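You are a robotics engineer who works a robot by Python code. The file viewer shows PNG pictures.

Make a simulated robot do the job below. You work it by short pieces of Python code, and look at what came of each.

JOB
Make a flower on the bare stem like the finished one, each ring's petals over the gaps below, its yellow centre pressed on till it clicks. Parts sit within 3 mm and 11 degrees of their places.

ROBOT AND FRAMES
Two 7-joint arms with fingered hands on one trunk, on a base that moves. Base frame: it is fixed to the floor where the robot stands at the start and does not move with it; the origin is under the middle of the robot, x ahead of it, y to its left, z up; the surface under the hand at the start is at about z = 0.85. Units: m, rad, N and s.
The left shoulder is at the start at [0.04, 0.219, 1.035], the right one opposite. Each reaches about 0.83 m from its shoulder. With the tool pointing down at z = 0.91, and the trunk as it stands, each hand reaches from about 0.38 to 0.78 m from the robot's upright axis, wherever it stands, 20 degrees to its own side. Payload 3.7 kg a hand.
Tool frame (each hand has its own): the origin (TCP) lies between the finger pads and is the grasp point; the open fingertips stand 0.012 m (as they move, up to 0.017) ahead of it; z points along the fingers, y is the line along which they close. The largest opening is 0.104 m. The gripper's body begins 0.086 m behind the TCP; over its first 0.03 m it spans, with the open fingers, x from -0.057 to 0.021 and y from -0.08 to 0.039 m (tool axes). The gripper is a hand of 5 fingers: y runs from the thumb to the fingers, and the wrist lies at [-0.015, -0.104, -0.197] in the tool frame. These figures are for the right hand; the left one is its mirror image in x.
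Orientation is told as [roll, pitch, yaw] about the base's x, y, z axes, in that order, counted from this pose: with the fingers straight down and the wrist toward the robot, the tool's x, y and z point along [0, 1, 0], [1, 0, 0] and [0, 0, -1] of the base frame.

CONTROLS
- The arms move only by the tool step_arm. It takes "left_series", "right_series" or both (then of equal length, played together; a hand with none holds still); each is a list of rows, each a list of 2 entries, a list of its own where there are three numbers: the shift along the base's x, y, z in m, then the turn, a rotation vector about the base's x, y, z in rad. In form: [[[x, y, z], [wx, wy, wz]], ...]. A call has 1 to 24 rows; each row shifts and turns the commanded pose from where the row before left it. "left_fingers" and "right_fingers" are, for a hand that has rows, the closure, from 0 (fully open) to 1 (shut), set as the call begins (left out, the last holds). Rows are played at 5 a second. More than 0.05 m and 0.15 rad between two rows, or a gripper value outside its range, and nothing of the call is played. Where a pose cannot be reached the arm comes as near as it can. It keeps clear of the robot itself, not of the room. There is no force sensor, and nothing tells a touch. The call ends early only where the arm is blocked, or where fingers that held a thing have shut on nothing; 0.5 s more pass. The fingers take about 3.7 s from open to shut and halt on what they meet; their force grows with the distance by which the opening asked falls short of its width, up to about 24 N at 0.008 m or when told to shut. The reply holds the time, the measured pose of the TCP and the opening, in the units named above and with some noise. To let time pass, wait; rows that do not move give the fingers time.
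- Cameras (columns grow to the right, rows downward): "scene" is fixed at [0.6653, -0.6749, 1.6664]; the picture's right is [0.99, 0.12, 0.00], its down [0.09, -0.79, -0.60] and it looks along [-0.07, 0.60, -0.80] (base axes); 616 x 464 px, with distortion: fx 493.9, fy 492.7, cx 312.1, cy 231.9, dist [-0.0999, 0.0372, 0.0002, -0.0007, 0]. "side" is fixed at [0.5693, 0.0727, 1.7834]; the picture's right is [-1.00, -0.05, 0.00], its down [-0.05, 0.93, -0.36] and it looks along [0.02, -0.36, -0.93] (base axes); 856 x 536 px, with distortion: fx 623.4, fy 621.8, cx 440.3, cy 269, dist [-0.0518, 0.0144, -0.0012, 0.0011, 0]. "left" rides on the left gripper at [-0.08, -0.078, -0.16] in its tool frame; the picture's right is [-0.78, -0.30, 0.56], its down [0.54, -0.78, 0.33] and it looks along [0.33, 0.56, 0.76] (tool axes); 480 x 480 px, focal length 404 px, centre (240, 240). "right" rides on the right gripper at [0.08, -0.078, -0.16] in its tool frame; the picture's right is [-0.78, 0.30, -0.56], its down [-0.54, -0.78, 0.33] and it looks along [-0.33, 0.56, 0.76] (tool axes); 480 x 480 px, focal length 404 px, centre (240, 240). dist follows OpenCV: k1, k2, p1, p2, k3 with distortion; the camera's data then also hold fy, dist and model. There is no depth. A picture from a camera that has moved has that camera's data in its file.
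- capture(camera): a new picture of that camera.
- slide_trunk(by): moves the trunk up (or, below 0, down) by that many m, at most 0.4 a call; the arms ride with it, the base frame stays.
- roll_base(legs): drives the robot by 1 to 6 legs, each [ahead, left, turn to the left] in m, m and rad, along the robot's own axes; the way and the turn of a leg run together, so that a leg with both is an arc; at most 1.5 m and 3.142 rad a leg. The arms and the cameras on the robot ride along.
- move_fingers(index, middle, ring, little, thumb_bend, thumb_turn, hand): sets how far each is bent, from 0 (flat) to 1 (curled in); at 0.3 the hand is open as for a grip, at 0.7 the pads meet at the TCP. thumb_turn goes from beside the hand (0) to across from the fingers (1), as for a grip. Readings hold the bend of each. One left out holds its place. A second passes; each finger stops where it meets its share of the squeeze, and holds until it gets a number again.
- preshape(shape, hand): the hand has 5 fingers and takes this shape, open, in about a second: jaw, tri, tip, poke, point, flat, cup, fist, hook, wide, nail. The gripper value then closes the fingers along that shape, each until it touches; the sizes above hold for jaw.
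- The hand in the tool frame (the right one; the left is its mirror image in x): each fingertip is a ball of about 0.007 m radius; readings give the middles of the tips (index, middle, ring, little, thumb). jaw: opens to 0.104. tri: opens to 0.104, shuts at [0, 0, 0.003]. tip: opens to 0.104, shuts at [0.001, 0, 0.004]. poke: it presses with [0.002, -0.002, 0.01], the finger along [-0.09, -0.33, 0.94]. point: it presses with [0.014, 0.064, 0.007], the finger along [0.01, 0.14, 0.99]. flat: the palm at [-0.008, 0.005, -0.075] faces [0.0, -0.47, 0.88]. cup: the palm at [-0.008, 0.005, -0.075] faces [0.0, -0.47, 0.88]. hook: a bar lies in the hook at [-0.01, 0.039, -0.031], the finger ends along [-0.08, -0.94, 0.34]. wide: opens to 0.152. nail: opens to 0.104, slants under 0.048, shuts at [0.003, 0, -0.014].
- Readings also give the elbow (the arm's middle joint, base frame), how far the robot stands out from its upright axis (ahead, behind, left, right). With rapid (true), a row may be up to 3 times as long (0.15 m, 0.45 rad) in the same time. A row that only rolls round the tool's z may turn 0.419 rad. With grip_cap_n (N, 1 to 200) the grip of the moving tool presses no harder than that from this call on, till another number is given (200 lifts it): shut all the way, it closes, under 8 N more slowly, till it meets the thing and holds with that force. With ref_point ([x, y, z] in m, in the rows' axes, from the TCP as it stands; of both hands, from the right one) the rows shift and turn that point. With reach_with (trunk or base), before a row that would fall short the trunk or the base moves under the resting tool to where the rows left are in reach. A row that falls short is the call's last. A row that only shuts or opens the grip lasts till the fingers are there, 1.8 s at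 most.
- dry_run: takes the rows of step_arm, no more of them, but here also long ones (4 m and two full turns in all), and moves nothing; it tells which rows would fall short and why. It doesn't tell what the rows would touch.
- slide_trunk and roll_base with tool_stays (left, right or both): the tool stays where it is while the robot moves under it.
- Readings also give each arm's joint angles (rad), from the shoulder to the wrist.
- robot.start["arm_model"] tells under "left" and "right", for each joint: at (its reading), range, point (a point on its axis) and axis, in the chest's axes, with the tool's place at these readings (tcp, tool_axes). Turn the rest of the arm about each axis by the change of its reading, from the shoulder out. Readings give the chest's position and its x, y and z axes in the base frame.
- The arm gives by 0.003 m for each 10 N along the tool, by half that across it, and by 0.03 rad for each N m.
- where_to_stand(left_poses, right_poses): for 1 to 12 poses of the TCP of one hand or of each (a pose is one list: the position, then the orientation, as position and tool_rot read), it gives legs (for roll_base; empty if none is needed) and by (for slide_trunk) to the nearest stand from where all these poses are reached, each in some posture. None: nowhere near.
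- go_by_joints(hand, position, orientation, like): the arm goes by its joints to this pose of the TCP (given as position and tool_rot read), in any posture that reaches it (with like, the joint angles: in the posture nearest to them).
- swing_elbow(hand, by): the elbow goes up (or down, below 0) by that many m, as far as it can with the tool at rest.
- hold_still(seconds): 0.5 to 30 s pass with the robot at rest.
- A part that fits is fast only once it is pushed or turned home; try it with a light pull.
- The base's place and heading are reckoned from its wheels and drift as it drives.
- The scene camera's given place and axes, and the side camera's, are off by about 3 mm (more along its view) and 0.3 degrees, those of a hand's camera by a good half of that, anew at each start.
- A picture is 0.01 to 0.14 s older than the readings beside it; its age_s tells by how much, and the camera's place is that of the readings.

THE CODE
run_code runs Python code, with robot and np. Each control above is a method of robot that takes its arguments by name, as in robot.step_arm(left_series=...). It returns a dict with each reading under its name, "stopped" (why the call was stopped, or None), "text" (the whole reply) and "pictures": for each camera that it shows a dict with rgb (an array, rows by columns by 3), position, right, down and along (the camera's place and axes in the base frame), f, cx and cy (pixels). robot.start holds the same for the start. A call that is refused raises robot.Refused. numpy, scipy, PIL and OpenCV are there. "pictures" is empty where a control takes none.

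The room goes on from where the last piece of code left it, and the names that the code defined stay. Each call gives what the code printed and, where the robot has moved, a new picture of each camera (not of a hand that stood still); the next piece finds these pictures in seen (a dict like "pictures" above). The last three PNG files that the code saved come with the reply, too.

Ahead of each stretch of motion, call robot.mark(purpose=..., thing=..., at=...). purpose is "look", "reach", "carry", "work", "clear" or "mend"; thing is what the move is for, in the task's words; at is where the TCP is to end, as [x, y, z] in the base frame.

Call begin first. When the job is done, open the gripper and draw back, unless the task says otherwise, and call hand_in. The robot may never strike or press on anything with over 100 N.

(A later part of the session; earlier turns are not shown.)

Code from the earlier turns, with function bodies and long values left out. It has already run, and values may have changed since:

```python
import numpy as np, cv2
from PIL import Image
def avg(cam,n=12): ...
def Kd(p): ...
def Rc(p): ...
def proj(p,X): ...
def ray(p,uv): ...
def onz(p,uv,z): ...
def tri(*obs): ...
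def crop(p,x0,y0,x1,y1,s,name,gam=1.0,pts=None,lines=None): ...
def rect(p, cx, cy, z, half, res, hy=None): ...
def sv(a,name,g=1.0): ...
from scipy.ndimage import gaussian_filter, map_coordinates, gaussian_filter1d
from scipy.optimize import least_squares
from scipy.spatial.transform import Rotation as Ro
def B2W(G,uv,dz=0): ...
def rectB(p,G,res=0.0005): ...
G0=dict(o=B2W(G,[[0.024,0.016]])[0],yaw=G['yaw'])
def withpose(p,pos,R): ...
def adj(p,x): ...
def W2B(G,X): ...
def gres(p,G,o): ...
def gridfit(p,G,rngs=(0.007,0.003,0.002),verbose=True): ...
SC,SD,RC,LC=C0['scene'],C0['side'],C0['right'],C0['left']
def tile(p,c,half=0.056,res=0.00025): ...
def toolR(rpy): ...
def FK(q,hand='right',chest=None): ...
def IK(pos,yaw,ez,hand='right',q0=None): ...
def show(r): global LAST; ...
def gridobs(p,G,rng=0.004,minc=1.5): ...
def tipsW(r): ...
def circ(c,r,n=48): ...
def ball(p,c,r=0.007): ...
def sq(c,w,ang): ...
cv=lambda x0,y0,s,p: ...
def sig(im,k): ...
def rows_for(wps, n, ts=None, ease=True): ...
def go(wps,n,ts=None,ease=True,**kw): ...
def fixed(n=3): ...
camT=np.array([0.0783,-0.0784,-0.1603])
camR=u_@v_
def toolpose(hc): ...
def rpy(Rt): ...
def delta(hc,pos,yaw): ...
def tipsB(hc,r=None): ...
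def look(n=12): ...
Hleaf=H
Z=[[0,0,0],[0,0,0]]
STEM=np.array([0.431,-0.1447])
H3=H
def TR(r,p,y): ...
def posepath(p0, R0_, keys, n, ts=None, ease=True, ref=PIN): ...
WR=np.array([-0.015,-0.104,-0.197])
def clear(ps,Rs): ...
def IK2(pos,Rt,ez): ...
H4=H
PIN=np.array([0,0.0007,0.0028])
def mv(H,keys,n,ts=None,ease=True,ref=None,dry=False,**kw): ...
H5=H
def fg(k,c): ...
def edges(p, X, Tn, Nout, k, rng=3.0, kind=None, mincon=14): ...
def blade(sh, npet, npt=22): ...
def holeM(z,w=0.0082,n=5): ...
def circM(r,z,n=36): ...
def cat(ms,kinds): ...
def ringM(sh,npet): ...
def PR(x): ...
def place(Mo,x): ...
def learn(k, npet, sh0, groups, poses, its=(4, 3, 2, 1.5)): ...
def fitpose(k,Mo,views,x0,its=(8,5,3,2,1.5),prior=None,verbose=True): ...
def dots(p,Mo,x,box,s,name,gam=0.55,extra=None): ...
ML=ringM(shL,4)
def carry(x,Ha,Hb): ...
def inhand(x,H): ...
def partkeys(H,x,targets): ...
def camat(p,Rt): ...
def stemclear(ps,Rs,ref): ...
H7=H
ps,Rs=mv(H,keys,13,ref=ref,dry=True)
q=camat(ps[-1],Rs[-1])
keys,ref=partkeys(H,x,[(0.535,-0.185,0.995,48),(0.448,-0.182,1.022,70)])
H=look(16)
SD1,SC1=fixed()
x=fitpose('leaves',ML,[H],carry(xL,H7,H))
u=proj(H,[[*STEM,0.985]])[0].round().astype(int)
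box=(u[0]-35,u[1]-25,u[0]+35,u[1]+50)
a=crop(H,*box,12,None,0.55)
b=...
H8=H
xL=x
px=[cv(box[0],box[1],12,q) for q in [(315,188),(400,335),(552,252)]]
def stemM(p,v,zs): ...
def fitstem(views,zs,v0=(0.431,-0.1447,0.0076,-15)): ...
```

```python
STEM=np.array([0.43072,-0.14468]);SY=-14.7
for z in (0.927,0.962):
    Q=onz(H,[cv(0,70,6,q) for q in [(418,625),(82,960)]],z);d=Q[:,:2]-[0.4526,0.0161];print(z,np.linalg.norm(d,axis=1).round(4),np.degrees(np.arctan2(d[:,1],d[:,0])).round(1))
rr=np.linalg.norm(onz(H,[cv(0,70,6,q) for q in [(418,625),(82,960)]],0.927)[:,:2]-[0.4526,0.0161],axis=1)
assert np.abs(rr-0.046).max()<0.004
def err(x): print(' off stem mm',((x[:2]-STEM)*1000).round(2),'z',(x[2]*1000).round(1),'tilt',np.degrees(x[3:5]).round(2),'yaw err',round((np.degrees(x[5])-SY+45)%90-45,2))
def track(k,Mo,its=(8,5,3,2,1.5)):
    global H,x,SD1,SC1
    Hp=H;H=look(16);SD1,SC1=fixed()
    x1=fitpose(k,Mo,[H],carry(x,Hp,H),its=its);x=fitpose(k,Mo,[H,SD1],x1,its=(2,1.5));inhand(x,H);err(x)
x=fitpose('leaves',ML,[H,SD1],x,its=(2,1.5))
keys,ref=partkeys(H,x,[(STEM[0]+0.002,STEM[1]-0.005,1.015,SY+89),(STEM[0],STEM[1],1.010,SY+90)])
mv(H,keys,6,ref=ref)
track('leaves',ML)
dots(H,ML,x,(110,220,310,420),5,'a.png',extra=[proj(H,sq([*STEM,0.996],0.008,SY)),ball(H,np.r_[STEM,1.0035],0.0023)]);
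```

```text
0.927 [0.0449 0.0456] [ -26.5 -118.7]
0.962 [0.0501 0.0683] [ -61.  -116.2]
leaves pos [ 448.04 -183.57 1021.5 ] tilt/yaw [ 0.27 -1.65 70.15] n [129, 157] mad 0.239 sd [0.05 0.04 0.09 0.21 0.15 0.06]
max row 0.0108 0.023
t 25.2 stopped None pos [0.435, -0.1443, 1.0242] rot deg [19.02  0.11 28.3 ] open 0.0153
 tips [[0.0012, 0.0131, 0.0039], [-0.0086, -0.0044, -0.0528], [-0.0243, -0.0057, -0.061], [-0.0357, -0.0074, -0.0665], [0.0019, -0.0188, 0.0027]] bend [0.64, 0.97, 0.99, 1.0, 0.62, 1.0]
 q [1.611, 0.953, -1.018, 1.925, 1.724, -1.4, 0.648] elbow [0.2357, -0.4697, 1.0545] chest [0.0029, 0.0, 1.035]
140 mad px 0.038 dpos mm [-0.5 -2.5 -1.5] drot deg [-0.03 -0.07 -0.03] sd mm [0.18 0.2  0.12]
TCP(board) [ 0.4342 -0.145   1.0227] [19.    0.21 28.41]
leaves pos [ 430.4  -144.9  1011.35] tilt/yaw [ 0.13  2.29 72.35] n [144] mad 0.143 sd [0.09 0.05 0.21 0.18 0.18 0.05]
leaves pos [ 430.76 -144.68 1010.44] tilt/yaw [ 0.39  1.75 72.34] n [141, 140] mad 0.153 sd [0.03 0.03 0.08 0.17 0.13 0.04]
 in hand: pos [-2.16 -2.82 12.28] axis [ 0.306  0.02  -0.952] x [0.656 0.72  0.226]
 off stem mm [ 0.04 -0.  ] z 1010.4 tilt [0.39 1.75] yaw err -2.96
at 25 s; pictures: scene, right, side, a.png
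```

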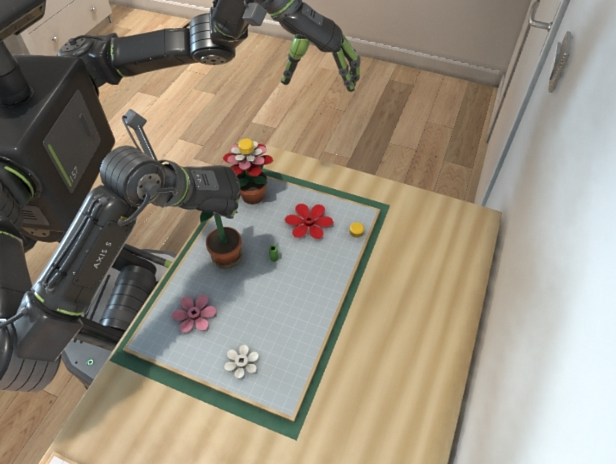

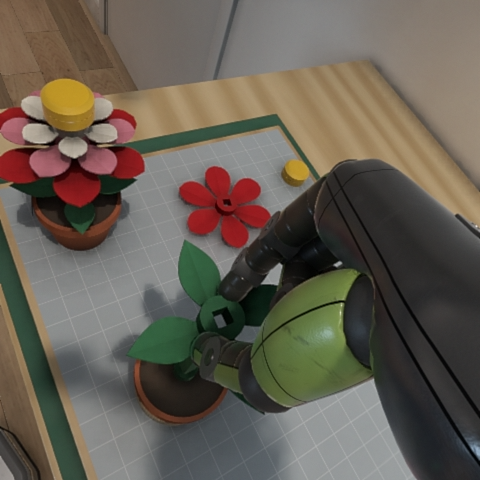

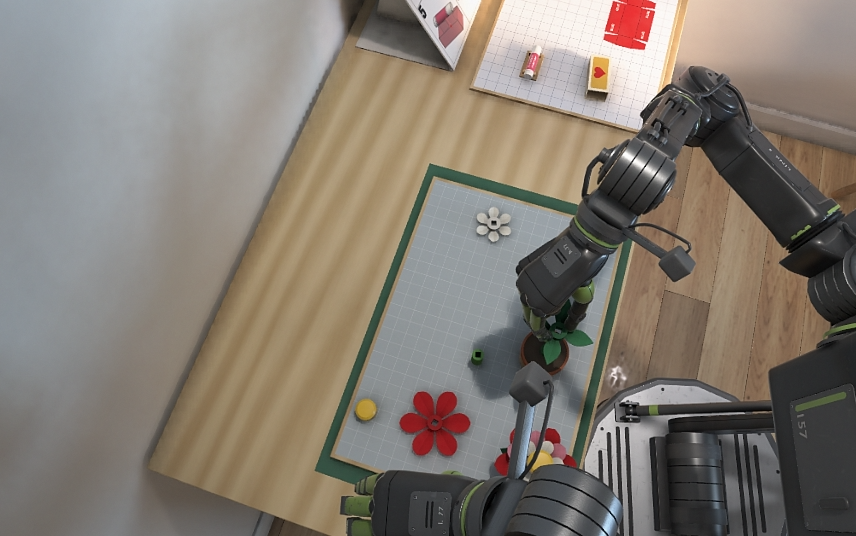

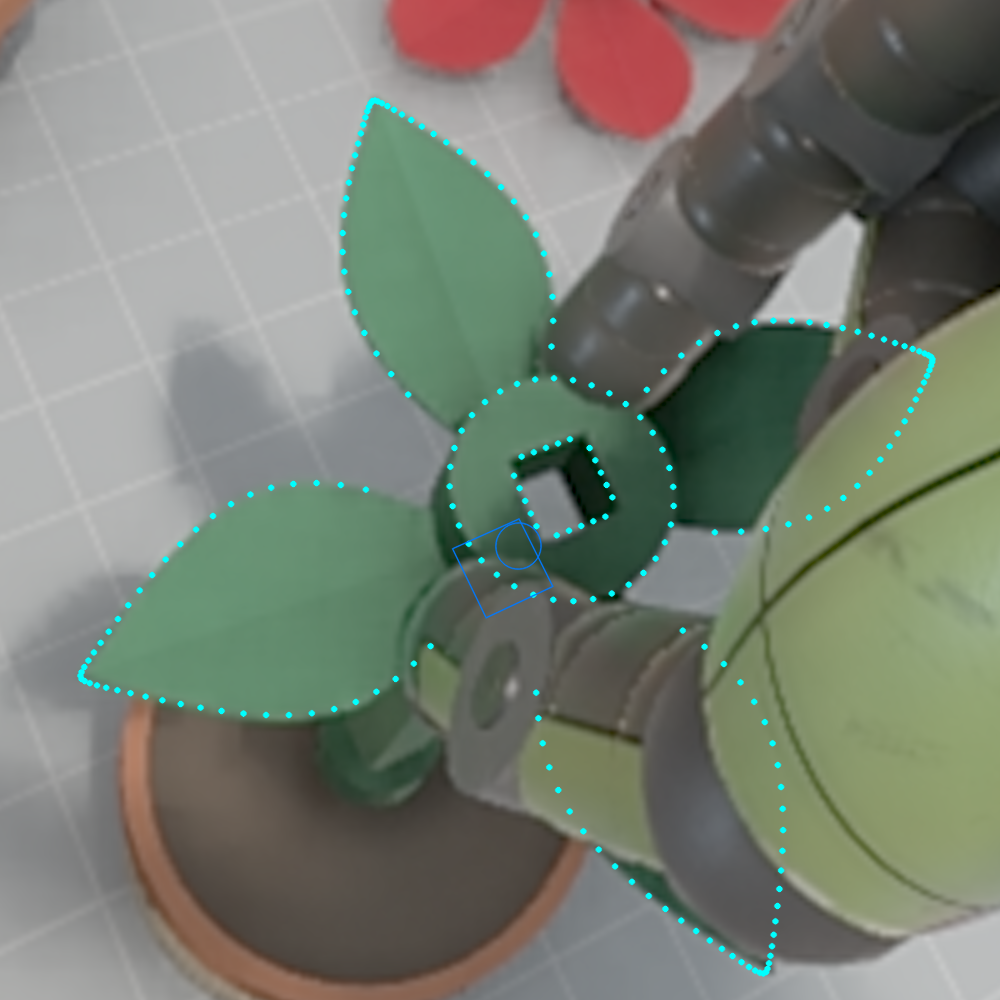

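```python
H9=H
keys,ref=partkeys(H,x,[(STEM[0],STEM[1],0.9995,SY+90)])
mv(H,keys,4,ref=ref)
track('leaves',ML)
dots(H,ML,x,(110,220,310,420),5,'a.png',extra=[proj(H,sq([*STEM,0.996],0.008,SY)),ball(H,np.r_[STEM,1.0035],0.0023)]);
crop(H9,0,70,155,260,5,'b.png',0.6);
```

```text
max row 0.0037 0.02
t 26.2 stopped None pos [0.4361, -0.142, 1.012] rot deg [17.76 -1.15 31.17] open 0.0141
 tips [[0.0004, 0.0126, 0.0041], [-0.0086, -0.0044, -0.0528], [-0.0243, -0.0057, -0.061], [-0.0357, -0.0074, -0.0665], [-0.0001, -0.019, 0.0033]] bend [0.64, 0.97, 0.99, 1.0, 0.62, 1.0]
 q [1.576, 0.962, -1.018, 1.946, 1.712, -1.365, 0.585] elbow [0.2359, -0.4734, 1.0453] chest [0.0029, 0.0, 1.035]
141 mad px 0.043 dpos mm [-1.1 -2.4 -0.8] drot deg [-0.1  -0.06  0.03] sd mm [0.16 0.19 0.11]
TCP(board) [ 0.4349 -0.1437  1.011 ] [17.69 -1.12 31.29]
leaves pos [ 431.97 -144.72  999.16] tilt/yaw [-1.89  0.41 76.49] n [135] mad 0.187 sd [0.11 0.06 0.25 0.2  0.21 0.06]
leaves pos [ 432.09 -144.62  998.83] tilt/yaw [-1.840e+00  3.000e-02  7.642e+01] n [135, 136] mad 0.162 sd [0.04 0.04 0.09 0.19 0.16 0.06]
 in hand: pos [-3.07 -3.09 11.77] axis [ 0.329  0.037 -0.943] x [0.661 0.704 0.258]
 off stem mm [1.37 0.06] z 998.8 tilt [-1.84  0.03] yaw err 1.12
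at 26 s; pictures: scene, right, side, a.png, b.png
```

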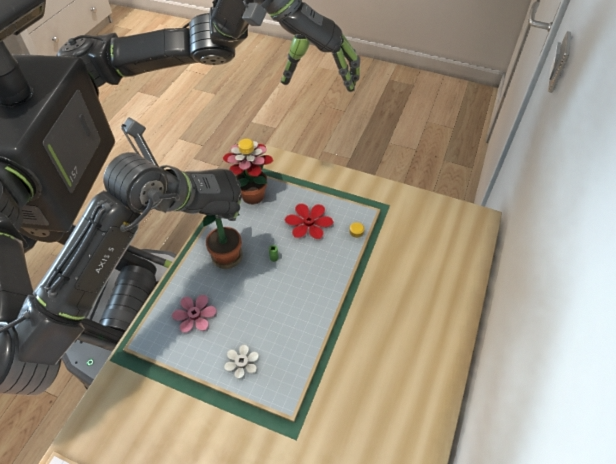

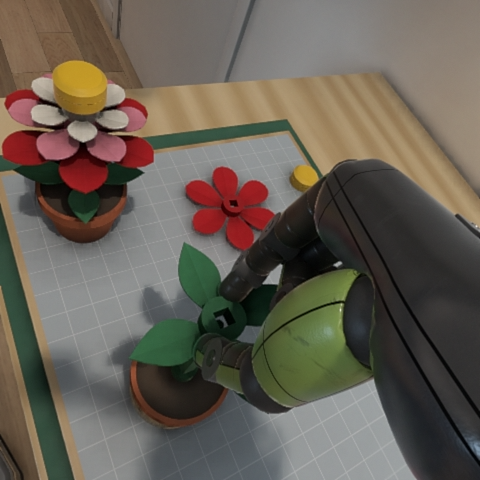

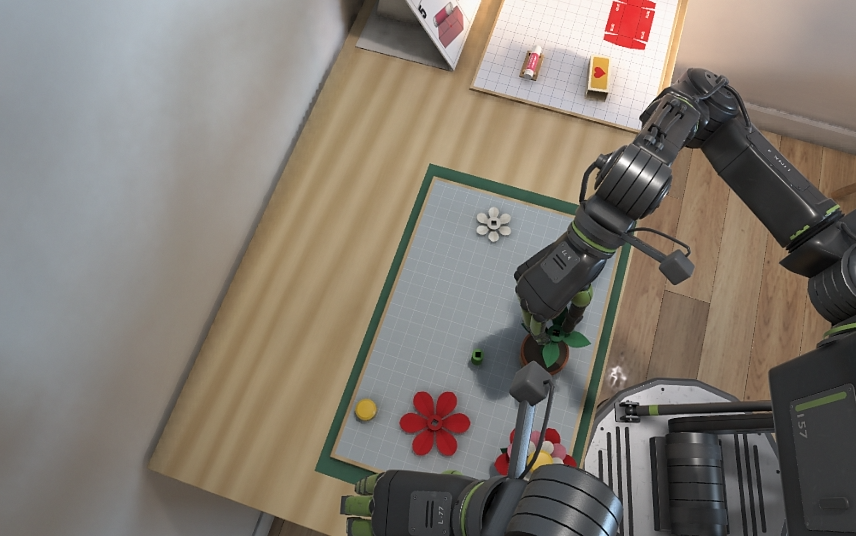

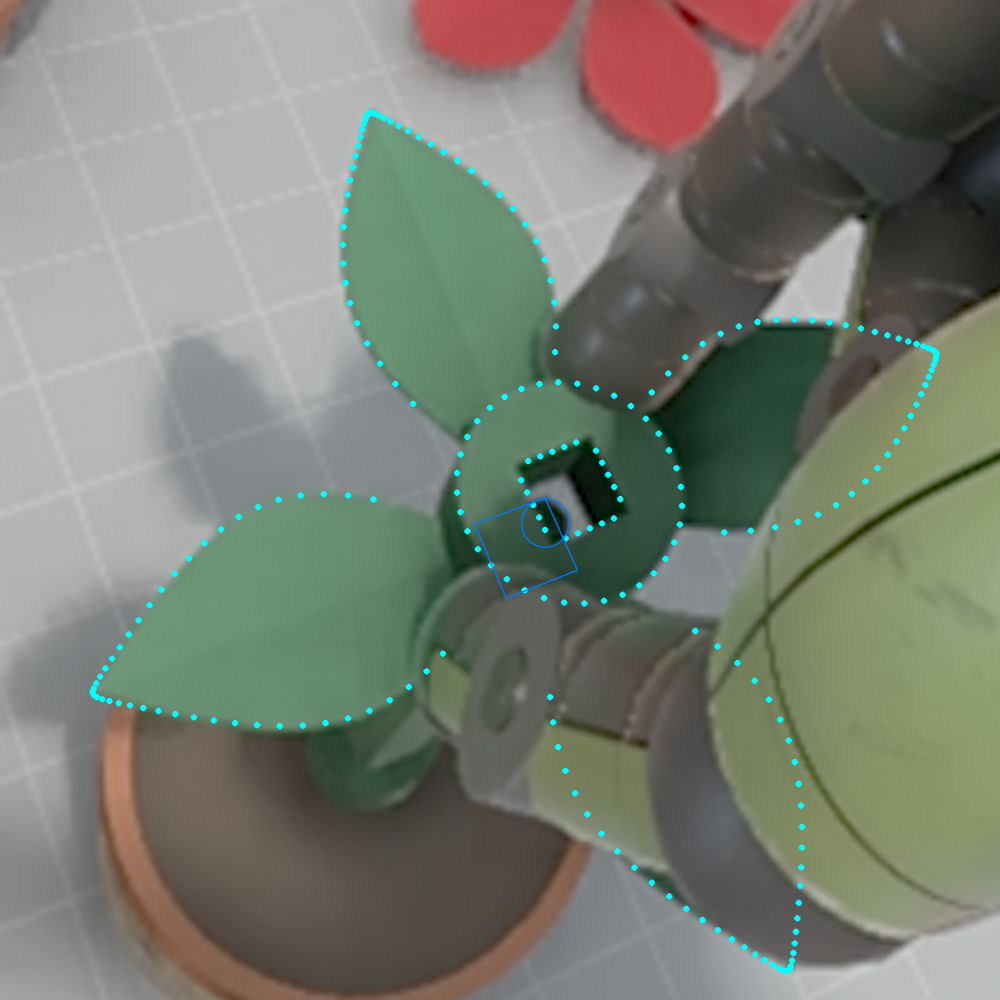

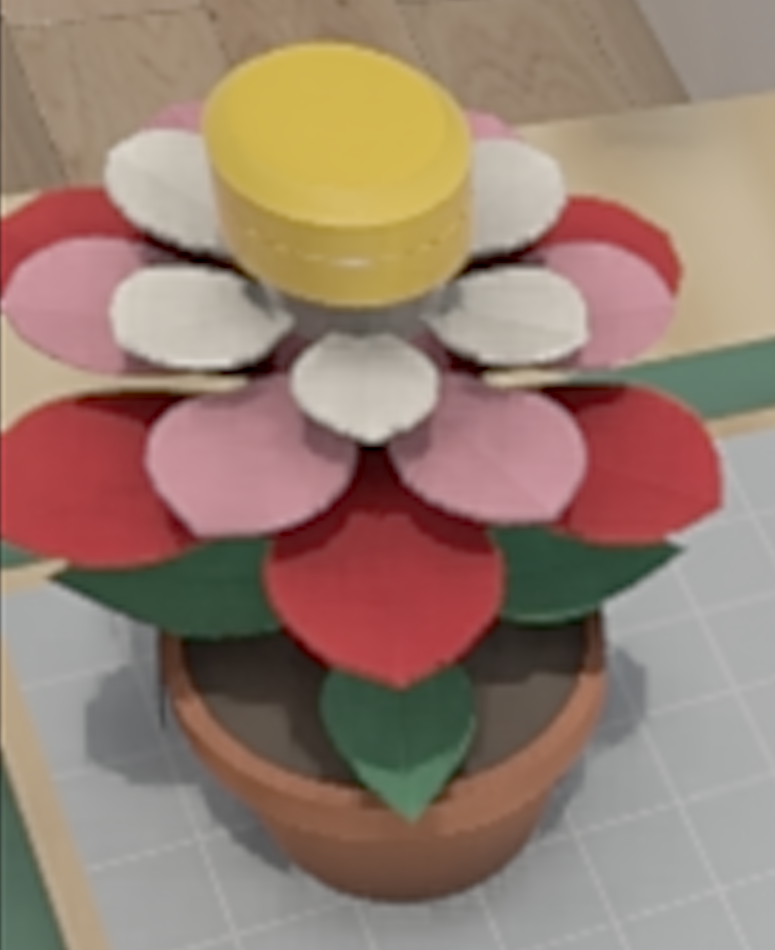

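```python
H10=H
xa=x.copy();xa[3:5]*=0.6;xa[5]-=np.radians(0.4)
keys,ref=partkeys(H,xa,[(STEM[0],STEM[1],0.9978,SY+90),(STEM[0],STEM[1],0.9925,SY+90)])
mv(H,keys,4,ts=[0.3,1],ease=False,ref=ref)
track('leaves',ML)
dots(H,ML,x,(110,220,310,420),5,'a.png',extra=[proj(H,sq([*STEM,0.996],0.008,SY)),ball(H,np.r_[STEM,1.0035],0.0023)]);
```

```text
max row 0.0024 0.022
t 27.5 stopped None pos [0.4329, -0.1424, 1.0075] rot deg [18.56 -1.55 30.6 ] open 0.014
 tips [[-0.0002, 0.0137, 0.0051], [-0.0086, -0.0044, -0.0528], [-0.0243, -0.0057, -0.061], [-0.0357, -0.0074, -0.0665], [-0.0001, -0.019, 0.0033]] bend [0.64, 0.97, 0.99, 1.0, 0.62, 1.0]
 q [1.553, 0.981, -1.014, 1.97, 1.709, -1.337, 0.6] elbow [0.2319, -0.4731, 1.0441] chest [0.003, 0.0, 1.035]
134 mad px 0.031 dpos mm [-0.2 -2.5 -1. ] drot deg [-0.12 -0.08 -0.04] sd mm [0.16 0.19 0.11]
TCP(board) [ 0.4322 -0.143   1.005 ] [18.65 -1.49 30.74]
leaves pos [ 429.42 -144.02  993.23] tilt/yaw [-1.7  -0.32 76.33] n [137] mad 0.162 sd [0.1  0.06 0.22 0.23 0.22 0.08]
leaves pos [ 429.84 -143.77  992.23] tilt/yaw [-1.29 -0.56 76.33] n [135, 136] mad 0.142 sd [0.03 0.03 0.08 0.16 0.14 0.05]
 in hand: pos [-3.55 -2.74 12.16] axis [ 0.343  0.029 -0.939] x [0.664 0.699 0.264]
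 off stem mm [-0.88  0.91] z 992.2 tilt [-1.29 -0.56] yaw err 1.03
at 27 s; pictures: scene, right, side, a.png
```

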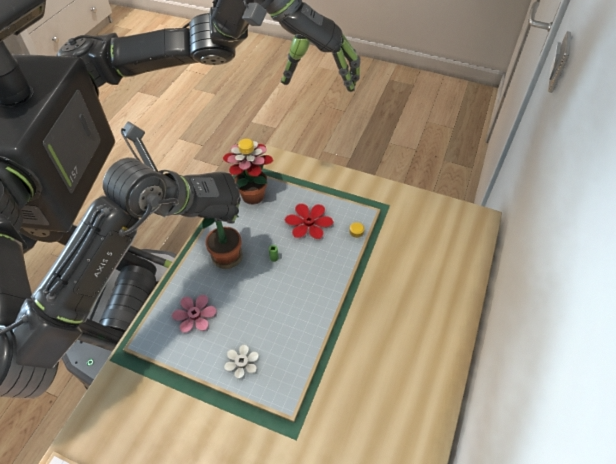

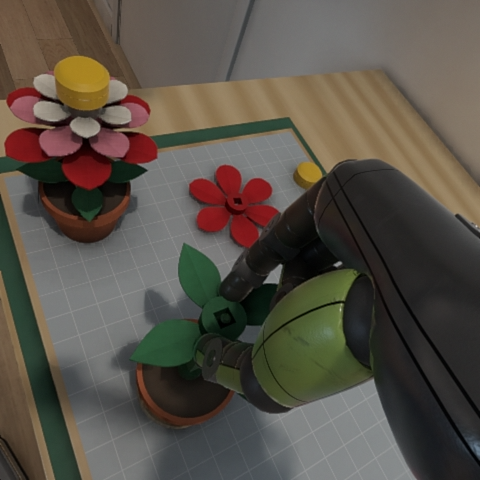

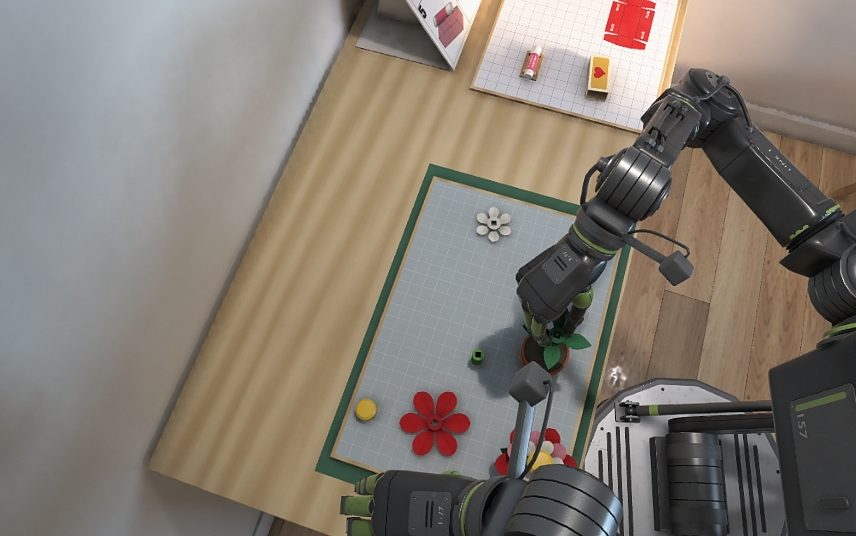

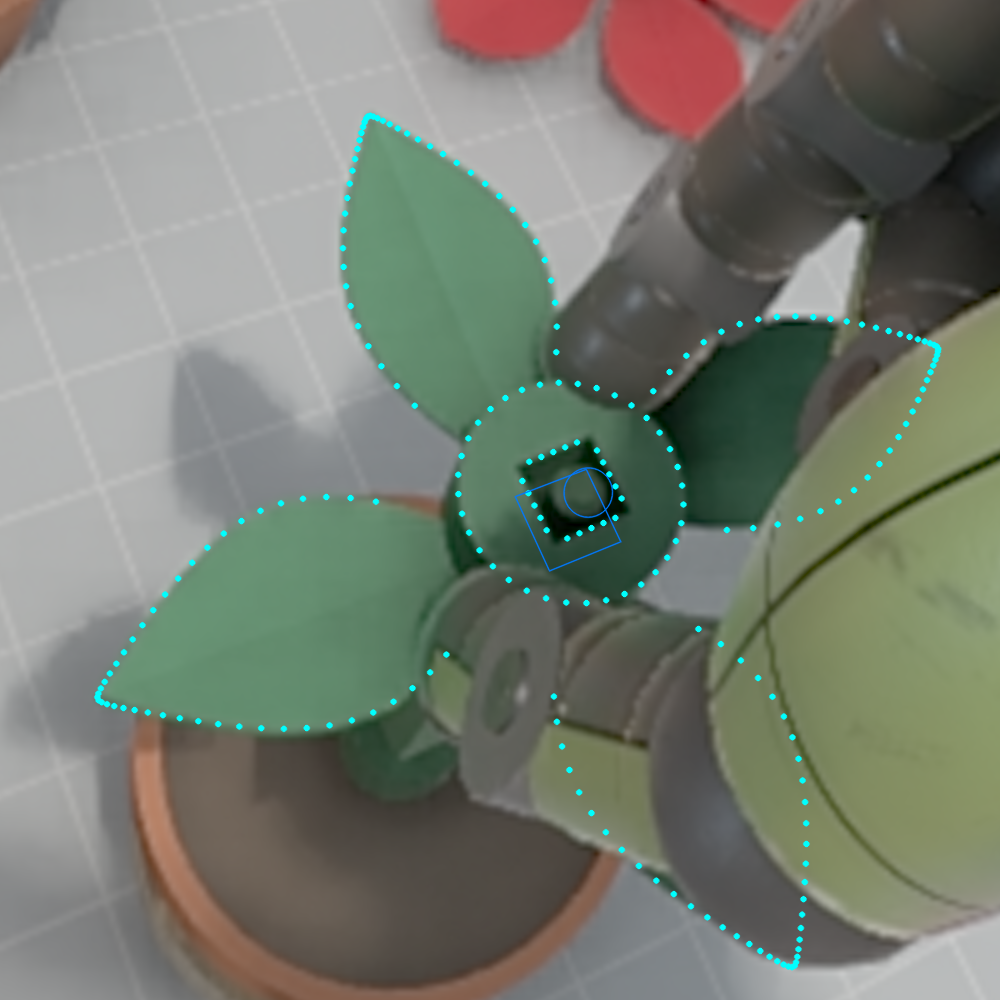

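```python
def shift(pa,pb,c,r0,r1,sector=None):
    # planar shift (mm) of the rim region between two views
    res=0.0004;half=0.045
    a,b=[gaussian_filter(np.clip((im[...,0]-im[...,2])/(im.sum(2)+20),0,0.3),1.5) for im in (rect(p,c[0],c[1],c[2],half,res) for p in (pa,pb))]
    n=a.shape[0];yy,xx=np.mgrid[:n,:n];rr=np.hypot(xx-n/2+.5,yy-n/2+.5)*res;m=(rr>r0)&(rr<r1)
    s=least_squares(lambda d:(map_coordinates(b,[yy[m]-d[1],xx[m]+d[0]],order=1)*d[2]-a[m])/0.01,[0,0,1.],loss='cauchy',diff_step=None)
    return (s.x[:2]*res*1000).round(2)
_fg=fg
def fg(k,c):
    if k=='pot':
        r,g,b=c[...,0],c[...,1],c[...,2];s=r+g+b+10;return ((r-g)/s>0.15)&(g>b)
    return _fg(k,c)
def rim(p,z=0.908):
    m=circM(1,0,90);v=np.array([*STEM,0.0345])
    for rng in(3,2):
        X=m[0]*v[2]+[v[0],v[1],z];e,n,ok=edges(p,X,m[1],m[2],'pot',rng)
        ok&=~fg('leaves',np.stack([map_coordinates(p['rgb'][...,i],(e+2.5*n).T[::-1],order=1) for i in range(3)],-1))
        v=least_squares(lambda v:np.r_[((proj(p,m[0]*v[2]+[v[0],v[1],z])-e)*n).sum(1)[ok]/0.3,(v[2]-0.0345)/0.0003],v,loss='cauchy',x_scale=1e-3).x
    return ((v-np.r_[STEM,0])*1000).round(2),int(ok.sum())
print('rim',rim(H8),rim(H9),rim(H10),rim(H))
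xa=x.copy();xa[3:5]*=0.6;xa[5]-=np.radians(0.4)
keys,ref=partkeys(H,xa,[(STEM[0]-0.0002,STEM[1]+0.0002,0.986,SY+90),(STEM[0],STEM[1],0.958,SY+90)])
mv(H,keys,6,ref=ref)
track('leaves',ML);print(rim(H))
dots(H,ML,x,(110,220,310,420),5,'a.png',extra=[proj(H,sq([*STEM,0.996],0.008,SY)),ball(H,np.r_[STEM,1.0035],0.0023)]);
```

```text
rim (array([ 0.37,  0.25, 34.15]), 60) (array([-1.  , -0.07, 33.97]), 43) (array([-0.83,  0.17, 34.38]), 39) (array([-2.35, -0.26, 33.23]), 39)
max row 0.0083 0.01
t 29.1 stopped None pos [0.4336, -0.1433, 0.9717] rot deg [19.65 -1.95 30.19] open 0.014
 tips [[-0.0002, 0.0137, 0.0051], [-0.0086, -0.0044, -0.0528], [-0.0243, -0.0057, -0.061], [-0.0357, -0.0074, -0.0665], [-0.0001, -0.019, 0.0033]] bend [0.64, 0.97, 0.99, 1.0, 0.62, 1.0]
 q [1.461, 1.028, -1.026, 2.021, 1.665, -1.25, 0.592] elbow [0.2181, -0.4804, 1.0298] chest [0.0029, 0.0001, 1.035]
136 mad px 0.034 dpos mm [-0.3 -2.1 -2.1] drot deg [-0.08 -0.11 -0.09] sd mm [0.11 0.16 0.09]
TCP(board) [ 0.4326 -0.1445  0.9714] [19.76 -1.89 30.21]
leaves pos [ 430.06 -144.8   959.02] tilt/yaw [ 0.56 -0.18 75.8 ] n [115] mad 0.156 sd [0.11 0.08 0.26 0.23 0.2  0.06]
leaves pos [ 430.15 -144.73  958.79] tilt/yaw [ 0.6  -0.38 75.76] n [114, 117] mad 0.158 sd [0.04 0.04 0.1  0.19 0.14 0.05]
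 in hand: pos [-3.3  -2.66 12.12] axis [ 0.333  0.022 -0.943] x [0.668 0.7   0.252]
 off stem mm [-0.57 -0.05] z 958.8 tilt [ 0.6  -0.38] yaw err 0.46
(array([-0.56, -0.25, 34.92]), 41)
at 29 s; pictures: scene, right, side, a.png
```

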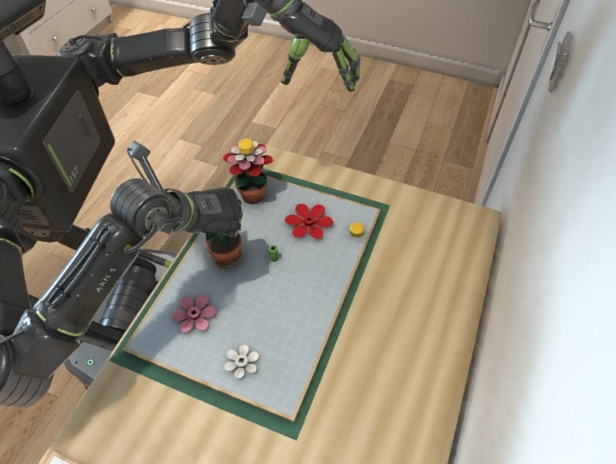

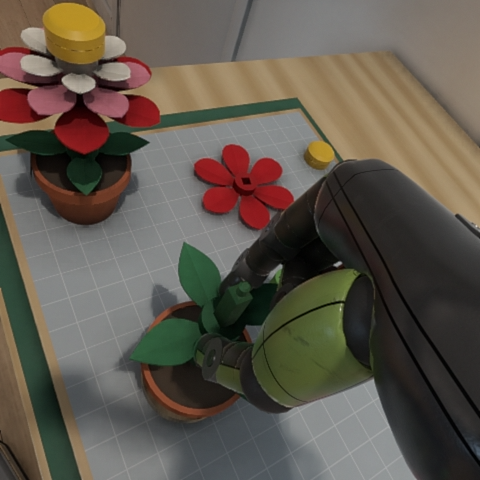

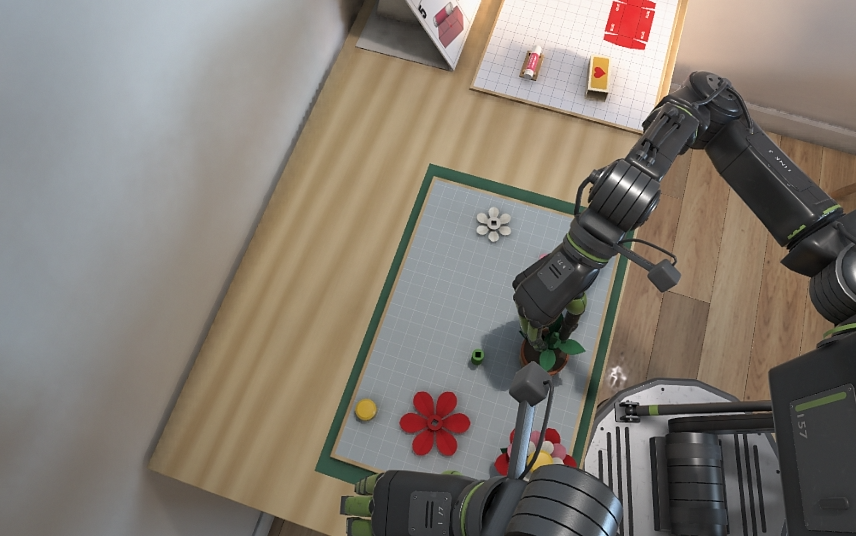

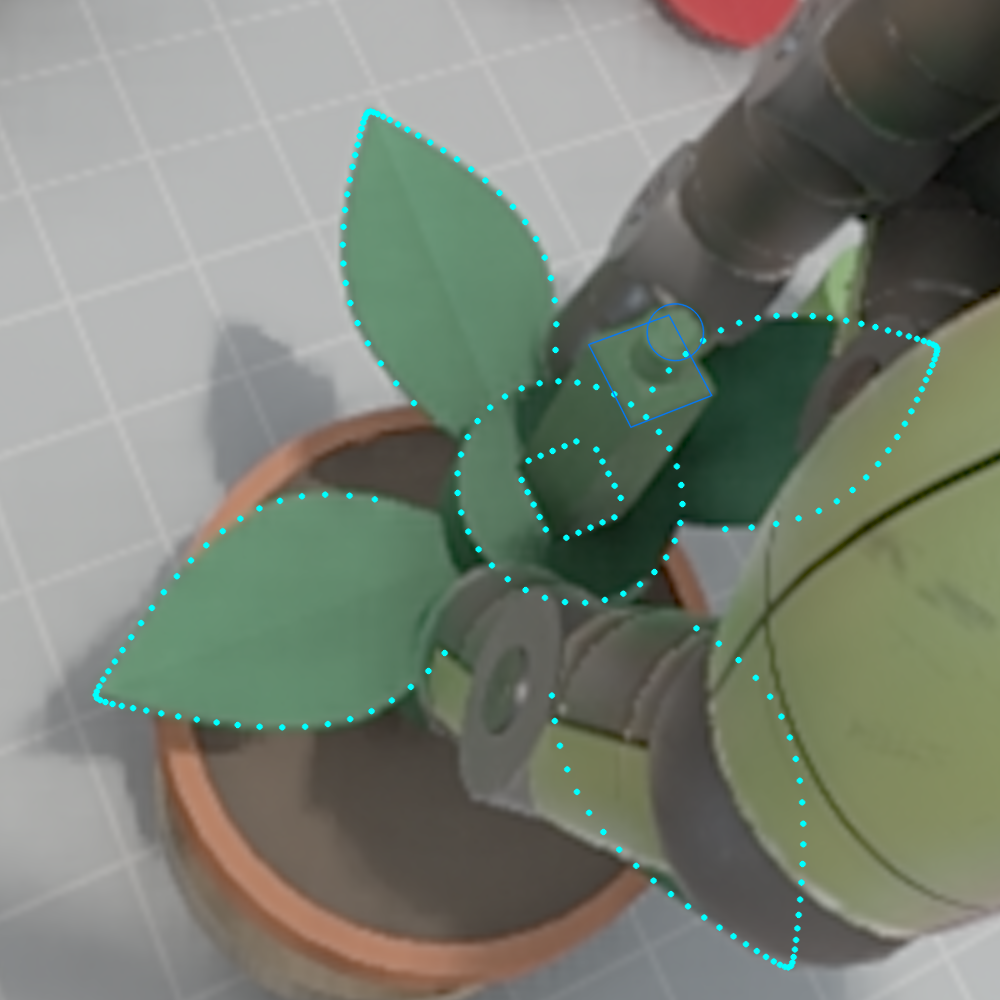

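```python
H11=H
keys,ref=partkeys(H,x,[(STEM[0]-0.0002,STEM[1],0.9208,SY+90)])
mv(H,keys,6,ref=ref)
track('leaves',ML)
dots(H,ML,x,(110,190,340,420),4.5,'a.png',extra=[proj(H,sq([*STEM,0.996],0.008,SY)),ball(H,np.r_[STEM,1.0035],0.0023)]);
# spacer pose from the earlier close views
def spacerM(p,x,R=0.0081,Ht=0.035):
    v=(p['position']-x[:3])@PR(x);a=np.arctan2(v[1],v[0]);da=np.arccos(R/np.hypot(v[0],v[1]));X=[];N=[]
    for s in(1,-1):
        e=np.array([np.cos(a+s*da),np.sin(a+s*da),0])
        for z in np.linspace(0.002,Ht-0.002,12): X.append(e*R+[0,0,z]);N.append(e)
    sil=[np.array(X),np.tile([0,0,1.],(len(X),1)),np.array(N)]
    b=a+np.linspace(-da,da,16)*0.9;e=np.c_[np.cos(b),np.sin(b),0*b];bot=[e*R,np.c_[-e[:,1],e[:,0],0*b],e]
    return cat([sil,bot,holeM(Ht,n=7),circM(R,Ht)],[0,0,1,2])
xS=np.array([0.5255,-0.1388,0.858,0,0,np.radians(2)])
for Ht in (0.033,0.034,0.035):
  for R_ in (0.008,0.0085):
    fitpose('spacer',lambda p,x:spacerM(p,x,R_,Ht),[Hleaf,H3,H4,H5,H7],xS,its=(3,2,1.5),prior=[.01,.01,1e-5,1e-5,1e-5,.3])
```

```text
max row 0.009 0.004
t 30.7 stopped None pos [0.4346, -0.1436, 0.9346] rot deg [19.08 -1.49 29.68] open 0.0142
 tips [[-0.0002, 0.0137, 0.0051], [-0.0086, -0.0044, -0.0528], [-0.0243, -0.0057, -0.061], [-0.0357, -0.0074, -0.0665], [-0.0001, -0.019, 0.0033]] bend [0.64, 0.97, 0.99, 1.0, 0.62, 1.0]
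 q [1.381, 1.051, -1.058, 2.063, 1.588, -1.185, 0.595] elbow [0.2112, -0.4861, 1.0135] chest [0.0028, 0.0, 1.035]
136 mad px 0.035 dpos mm [-0.6 -4.  -1.3] drot deg [-0.09  0.02 -0.02] sd mm [0.08 0.13 0.08]
TCP(board) [ 0.433  -0.1445  0.9333] [19.13 -1.37 29.75]
leaves pos [ 430.44 -144.91  920.36] tilt/yaw [ 0.42  0.84 75.34] n [117] mad 0.202 sd [0.12 0.09 0.31 0.24 0.21 0.06]
leaves pos [ 430.16 -145.06  920.99] tilt/yaw [ 0.16  0.94 75.3 ] n [115, 92] mad 0.202 sd [0.05 0.05 0.12 0.2  0.16 0.06]
 in hand: pos [-3.13 -3.05 11.89] axis [ 0.317  0.037 -0.948] x [0.668 0.7   0.251]
 off stem mm [-0.56 -0.38] z 921.0 tilt [0.16 0.94] yaw err -0.0
code36:9: RuntimeWarning: invalid value encountered in arccos
  v=(p['position']-x[:3])@PR(x);a=np.arctan2(v[1],v[0]);da=np.arccos(R/np.hypot(v[0],v[1]));X=[];N=[]
spacer pos [ 525.41 -138.76  858.  ] tilt/yaw [0.   0.   0.22] n [66, 93, 49, 58, 83] mad 1.014 sd [0.02 0.02 0.01 0.   0.   0.43]
spacer pos [ 525.38 -138.76  858.01] tilt/yaw [0.   0.   0.27] n [96, 104, 59, 97, 96] mad 0.228 sd [0.01 0.01 0.01 0.   0.   0.38]
spacer pos [ 525.32 -138.71  858.01] tilt/yaw [0.   0.   0.35] n [85, 100, 57, 71, 89] mad 1.072 sd [0.02 0.01 0.01 0.   0.   0.37]
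spacer pos [ 525.32 -138.7   858.01] tilt/yaw [-0.   -0.    0.32] n [96, 104, 59, 98, 96] mad 0.154 sd [0.01 0.01 0.01 0.   0.   0.37]
spacer pos [ 525.22 -138.57  858.  ] tilt/yaw [0.   0.   0.03] n [85, 101, 51, 85, 93] mad 0.898 sd [0.01 0.01 0.01 0.   0.   0.32]
spacer pos [ 525.22 -138.61  857.99] tilt/yaw [-0.   -0.    0.01] n [96, 103, 58, 98, 95] mad 0.205 sd [0.01 0.01 0.01 0.   0.   0.31]
at 31 s; pictures: scene, right, side, a.png
```

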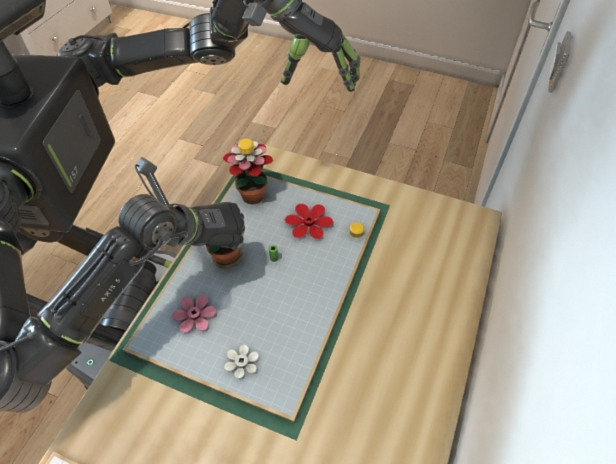

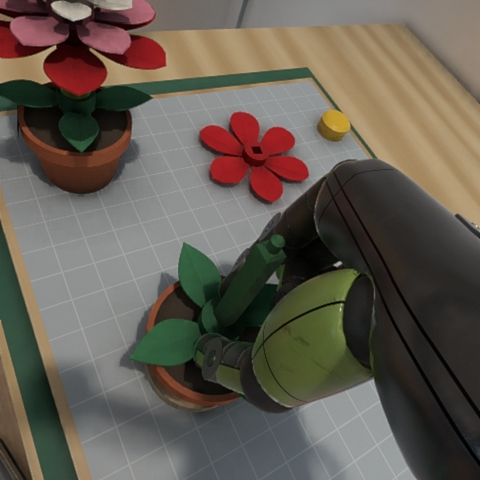

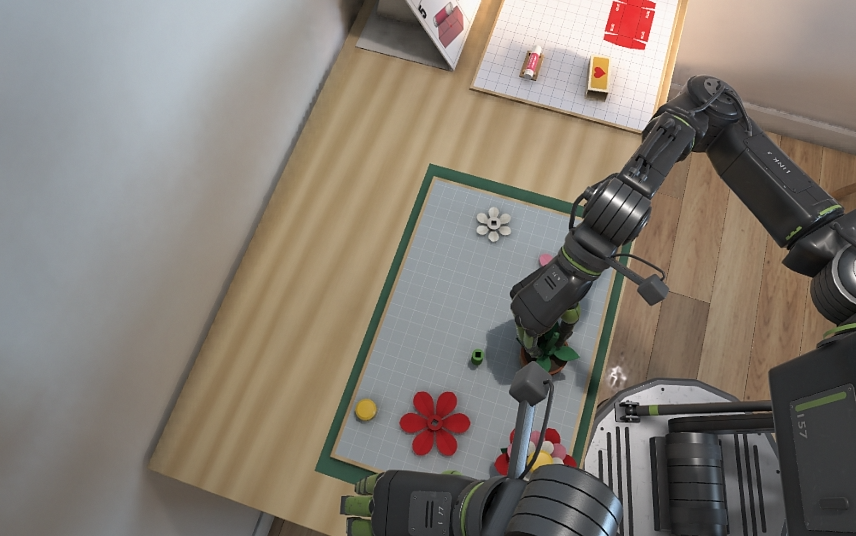

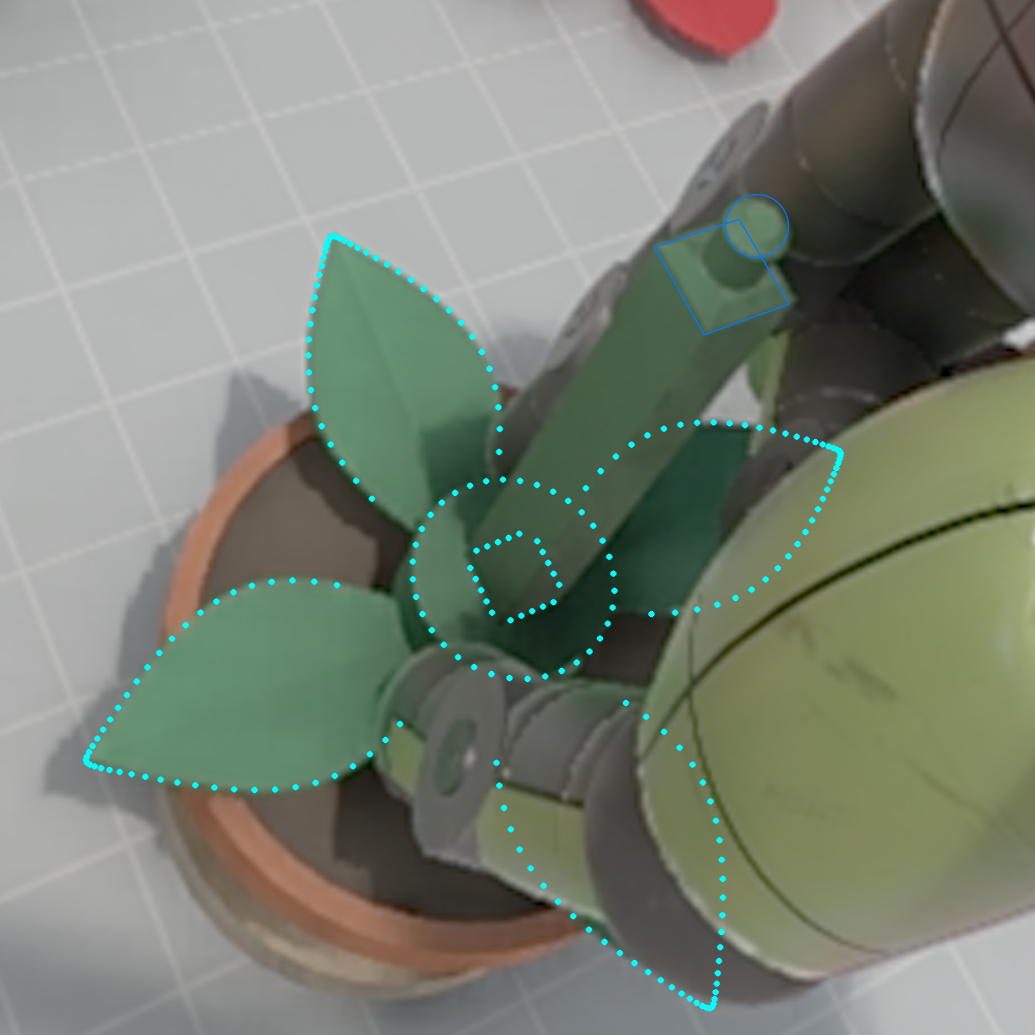

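```python
H12=H
def spacerM(p,x,R=0.0085,Ht=0.034):
    v=(p['position']-x[:3])@PR(x);a=np.arctan2(v[1],v[0]);da=np.arccos(min(0.99,R/np.hypot(v[0],v[1])));X=[];N=[]
    for s in(1,-1):
        e=np.array([np.cos(a+s*da),np.sin(a+s*da),0])
        for z in np.linspace(0.002,Ht-0.002,12): X.append(e*R+[0,0,z]);N.append(e)
    sil=[np.array(X),np.tile([0,0,1.],(len(X),1)),np.array(N)]
    b=a+np.linspace(-da,da,16)*0.9;e=np.c_[np.cos(b),np.sin(b),0*b];bot=[e*R,np.c_[-e[:,1],e[:,0],0*b],e]
    return cat([sil,bot,holeM(Ht,n=7),circM(R,Ht)],[0,0,1,2])
xS=np.array([0.52532,-0.1387,0.858,0,0,np.radians(0.3)])
def handS(op=0.034):
    e=op/2-0.017
    L=[('thumb',(0,-0.025-e,0.002),.009),('thIP',(0,-0.029-e*.75,-0.012),.011),('thMid',(-.002,-0.035-e*.55,-0.027),.011),('thMCP',(-.003,-0.04-e*.35,-0.042),.014),('thenar',(-.005,-0.042,-0.075),.02),('thbase',(-.008,-0.04,-0.1),.024),
       ('index',(0,0.024+e,0.004),.007),('iDIP',(.001,0.034+e*.75,-0.006),.009),('iMid',(.002,0.038+e*.55,-0.018),.009),('iPIP',(.004,0.041+e*.35,-0.03),.01),('iProx',(.007,0.03+e*.2,-0.052),.011),('iMCP',(.01,0.02,-0.078),.015)]
    for nm,xx,dz in(('mid',-.009,0),('ring',-.026,-.005),('lit',-.044,-.012)):
        L+=[(nm+'tip',(xx,-.004,-.047+dz),.007),(nm+'DIP',(xx,.006,-.038+dz),.009),(nm+'PIP',(xx,.031,-.04+dz),.01)]
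    L+=[('palm',(-.005,-.005,-.10),.025),('palm2',(-.035,-.005,-.10),.025),('palm3',(-.015,-.045,-.13),.04),('cuff',(-.015,-.075,-.16),.04),('wrist',tuple(WR),.053),('cam',tuple(camT-0.015*camR[2]),.023)]
    return [l[0] for l in L],np.array([l[1] for l in L]),np.array([l[2] for l in L])
MODEL=np.array([0.4526,0.0161])
OBS={'stem':(STEM,0.006,0.858,1.006),'pot':(STEM,0.036,0.858,0.91),'leaves':(STEM,0.046,0.92,0.929),'mred':(MODEL,0.052,0.858,0.974),'mpink':(MODEL,0.041,0.858,0.985),'mwhite':(MODEL,0.032,0.858,0.997),'mcap':(MODEL,0.016,0.858,1.014)}
def clear(ps,Rs,op=0.034,skip=0):
    nm,C,rad=handS(op);X=np.array([p+C@R.T for p,R in zip(ps,Rs)])[skip:];X=np.concatenate([X,(X[1:]+X[:-1])/2])
    for k,(c,r,z0,z1) in OBS.items():
        d=np.hypot(np.maximum(np.linalg.norm(X[...,:2]-c,axis=2)-r,0),np.maximum(np.maximum(X[...,2]-z1,z0-X[...,2]),0))-rad
        i,j=np.unravel_index(d.argmin(),d.shape)
        if d.min()<0.05: print('  ',k,nm[j],'step',i,'gap',d.min().round(3))
p,Rt=toolpose(H);c0=p+Rt@PIN;print(c0)
Rg=TR(13,-3,45)
keys=[(c0+[0.001,-0.002,0.02],Rt),((0.458,-0.172,0.962),TR(18,-2,34)),((0.505,-0.158,0.947),TR(14,-3,43)),((xS[0],xS[1]-0.001,0.912),Rg),((xS[0],xS[1],0.899),Rg)]
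ps,Rs=mv(H,keys,12,dry=True);clear(ps,Rs,skip=3)
```

```text
[ 0.43322194 -0.14333965  0.93069682]
max row 0.0207 0.073
   stem iMCP step 0 gap 0.006
   pot thumb step 0 gap 0.012
   leaves thumb step 0 gap -0.007
every row is in reach
right fingertips at the last pose, as now bent (base frame): [[0.536, -0.128, 0.899], [0.537, -0.159, 0.952], [0.547, -0.173, 0.956], [0.555, -0.182, 0.96], [0.513, -0.152, 0.899]]
   stem thumb step 0 gap 0.009
   pot thIP step 9 gap 0.031
   leaves thumb step 14 gap 0.015
at 31 s; pictures: scene, side
```

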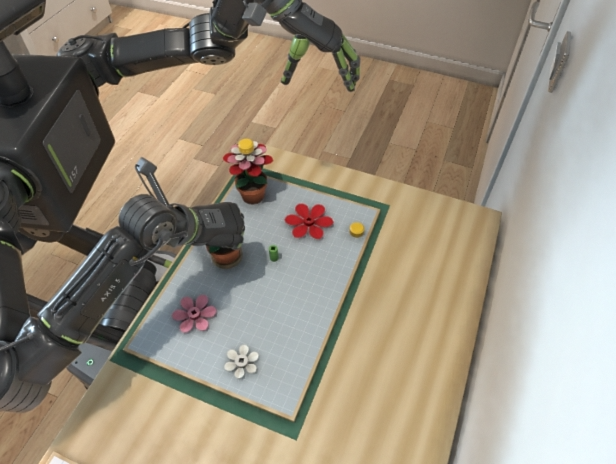

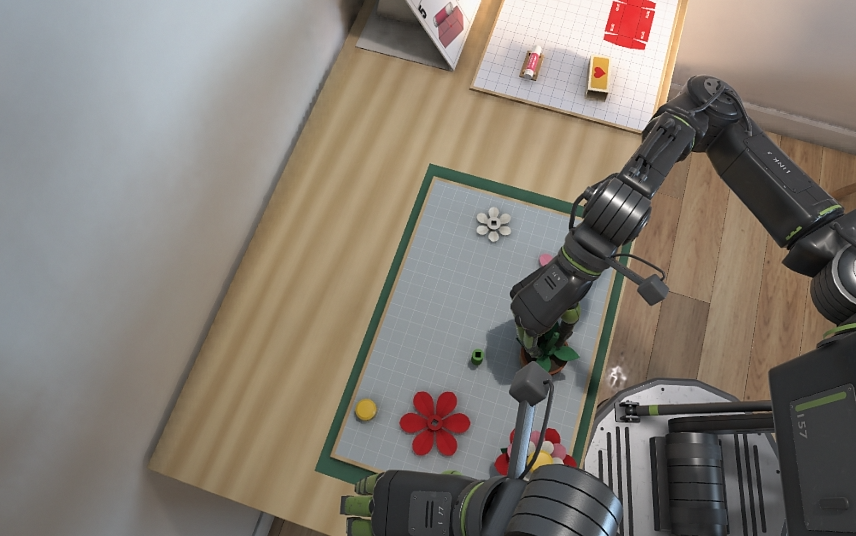

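```python
robot.mark(purpose='clear',thing='green leaves',at=[0.434,-0.144,0.935])
r=robot.step_arm(right_series=[Z],right_fingers=0.68);show(r)
assert r['right_opening']>0.027
robot.mark(purpose='reach',thing='green spacer',at=[0.526,-0.138,0.889])
mv(H,keys,12)
H=look();p,Rt=toolpose(H);print('pinch',(p+Rt@PIN).round(4));SD1,SC1=fixed()
x=fitpose('spacer',spacerM,[H,SD1],xS,its=(3,2,1.5),prior=[.01,.01,1e-5,1e-5,1e-5,.3])
fitpose('leaves',ML,[SD1],np.r_[STEM,0.92,0,0,np.radians(SY)])
dots(H,spacerM,x,(140,220,310,400),5,'a.png',extra=[ball(H,t) for t in tipsB(H)[[0,4]]]);
```

```text
t 32.2 stopped None pos [0.4342, -0.1438, 0.9348] rot deg [19.08 -1.49 29.68] open 0.0331
 tips [[-0.0005, 0.0243, 0.0038], [-0.0077, -0.0043, -0.0478], [-0.0253, -0.0068, -0.0564], [-0.0367, -0.007, -0.0634], [0.0002, -0.0245, 0.0025]] bend [0.57, 0.94, 0.95, 0.97, 0.58, 1.0]
 q [1.381, 1.051, -1.058, 2.065, 1.588, -1.185, 0.595] elbow [0.2098, -0.488, 1.0143] chest [0.0029, 0.0, 1.035]
max row 0.0207 0.073
t 35.0 stopped None pos [0.5268, -0.1398, 0.9039] rot deg [13.12 -2.81 44.46] open 0.0331
 tips [[-0.0005, 0.0243, 0.0038], [-0.0077, -0.0043, -0.0478], [-0.0253, -0.0068, -0.0548], [-0.0363, -0.0081, -0.0619], [0.0002, -0.0245, 0.0025]] bend [0.57, 0.93, 0.95, 0.96, 0.58, 1.0]
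 q [1.353, 0.808, -1.087, 1.621, 1.641, -1.201, 0.044] elbow [0.2683, -0.4375, 0.9968] chest [0.0024, -0.0014, 1.0367]
100 mad px 0.037 dpos mm [-1.2 -3.1 -1.1] drot deg [-0.02 -0.13 -0.01] sd mm [0.09 0.1  0.08]
TCP(board) [ 0.526  -0.14    0.9021] [13.2  -2.77 44.55]
pinch [ 0.5261 -0.139   0.8994]
spacer pos [ 525.31 -138.75  858.  ] tilt/yaw [-0.   -0.   -0.17] n [91, 85] mad 0.096 sd [0.02 0.02 0.01 0.   0.   0.77]
leaves pos [ 430.63 -144.18  922.07] tilt/yaw [  0.49  -0.29 -15.49] n [155] mad 0.084 sd [0.3  0.5  1.78 0.56 0.46 0.12]
at 35 s; pictures: scene, right, side, a.png
```

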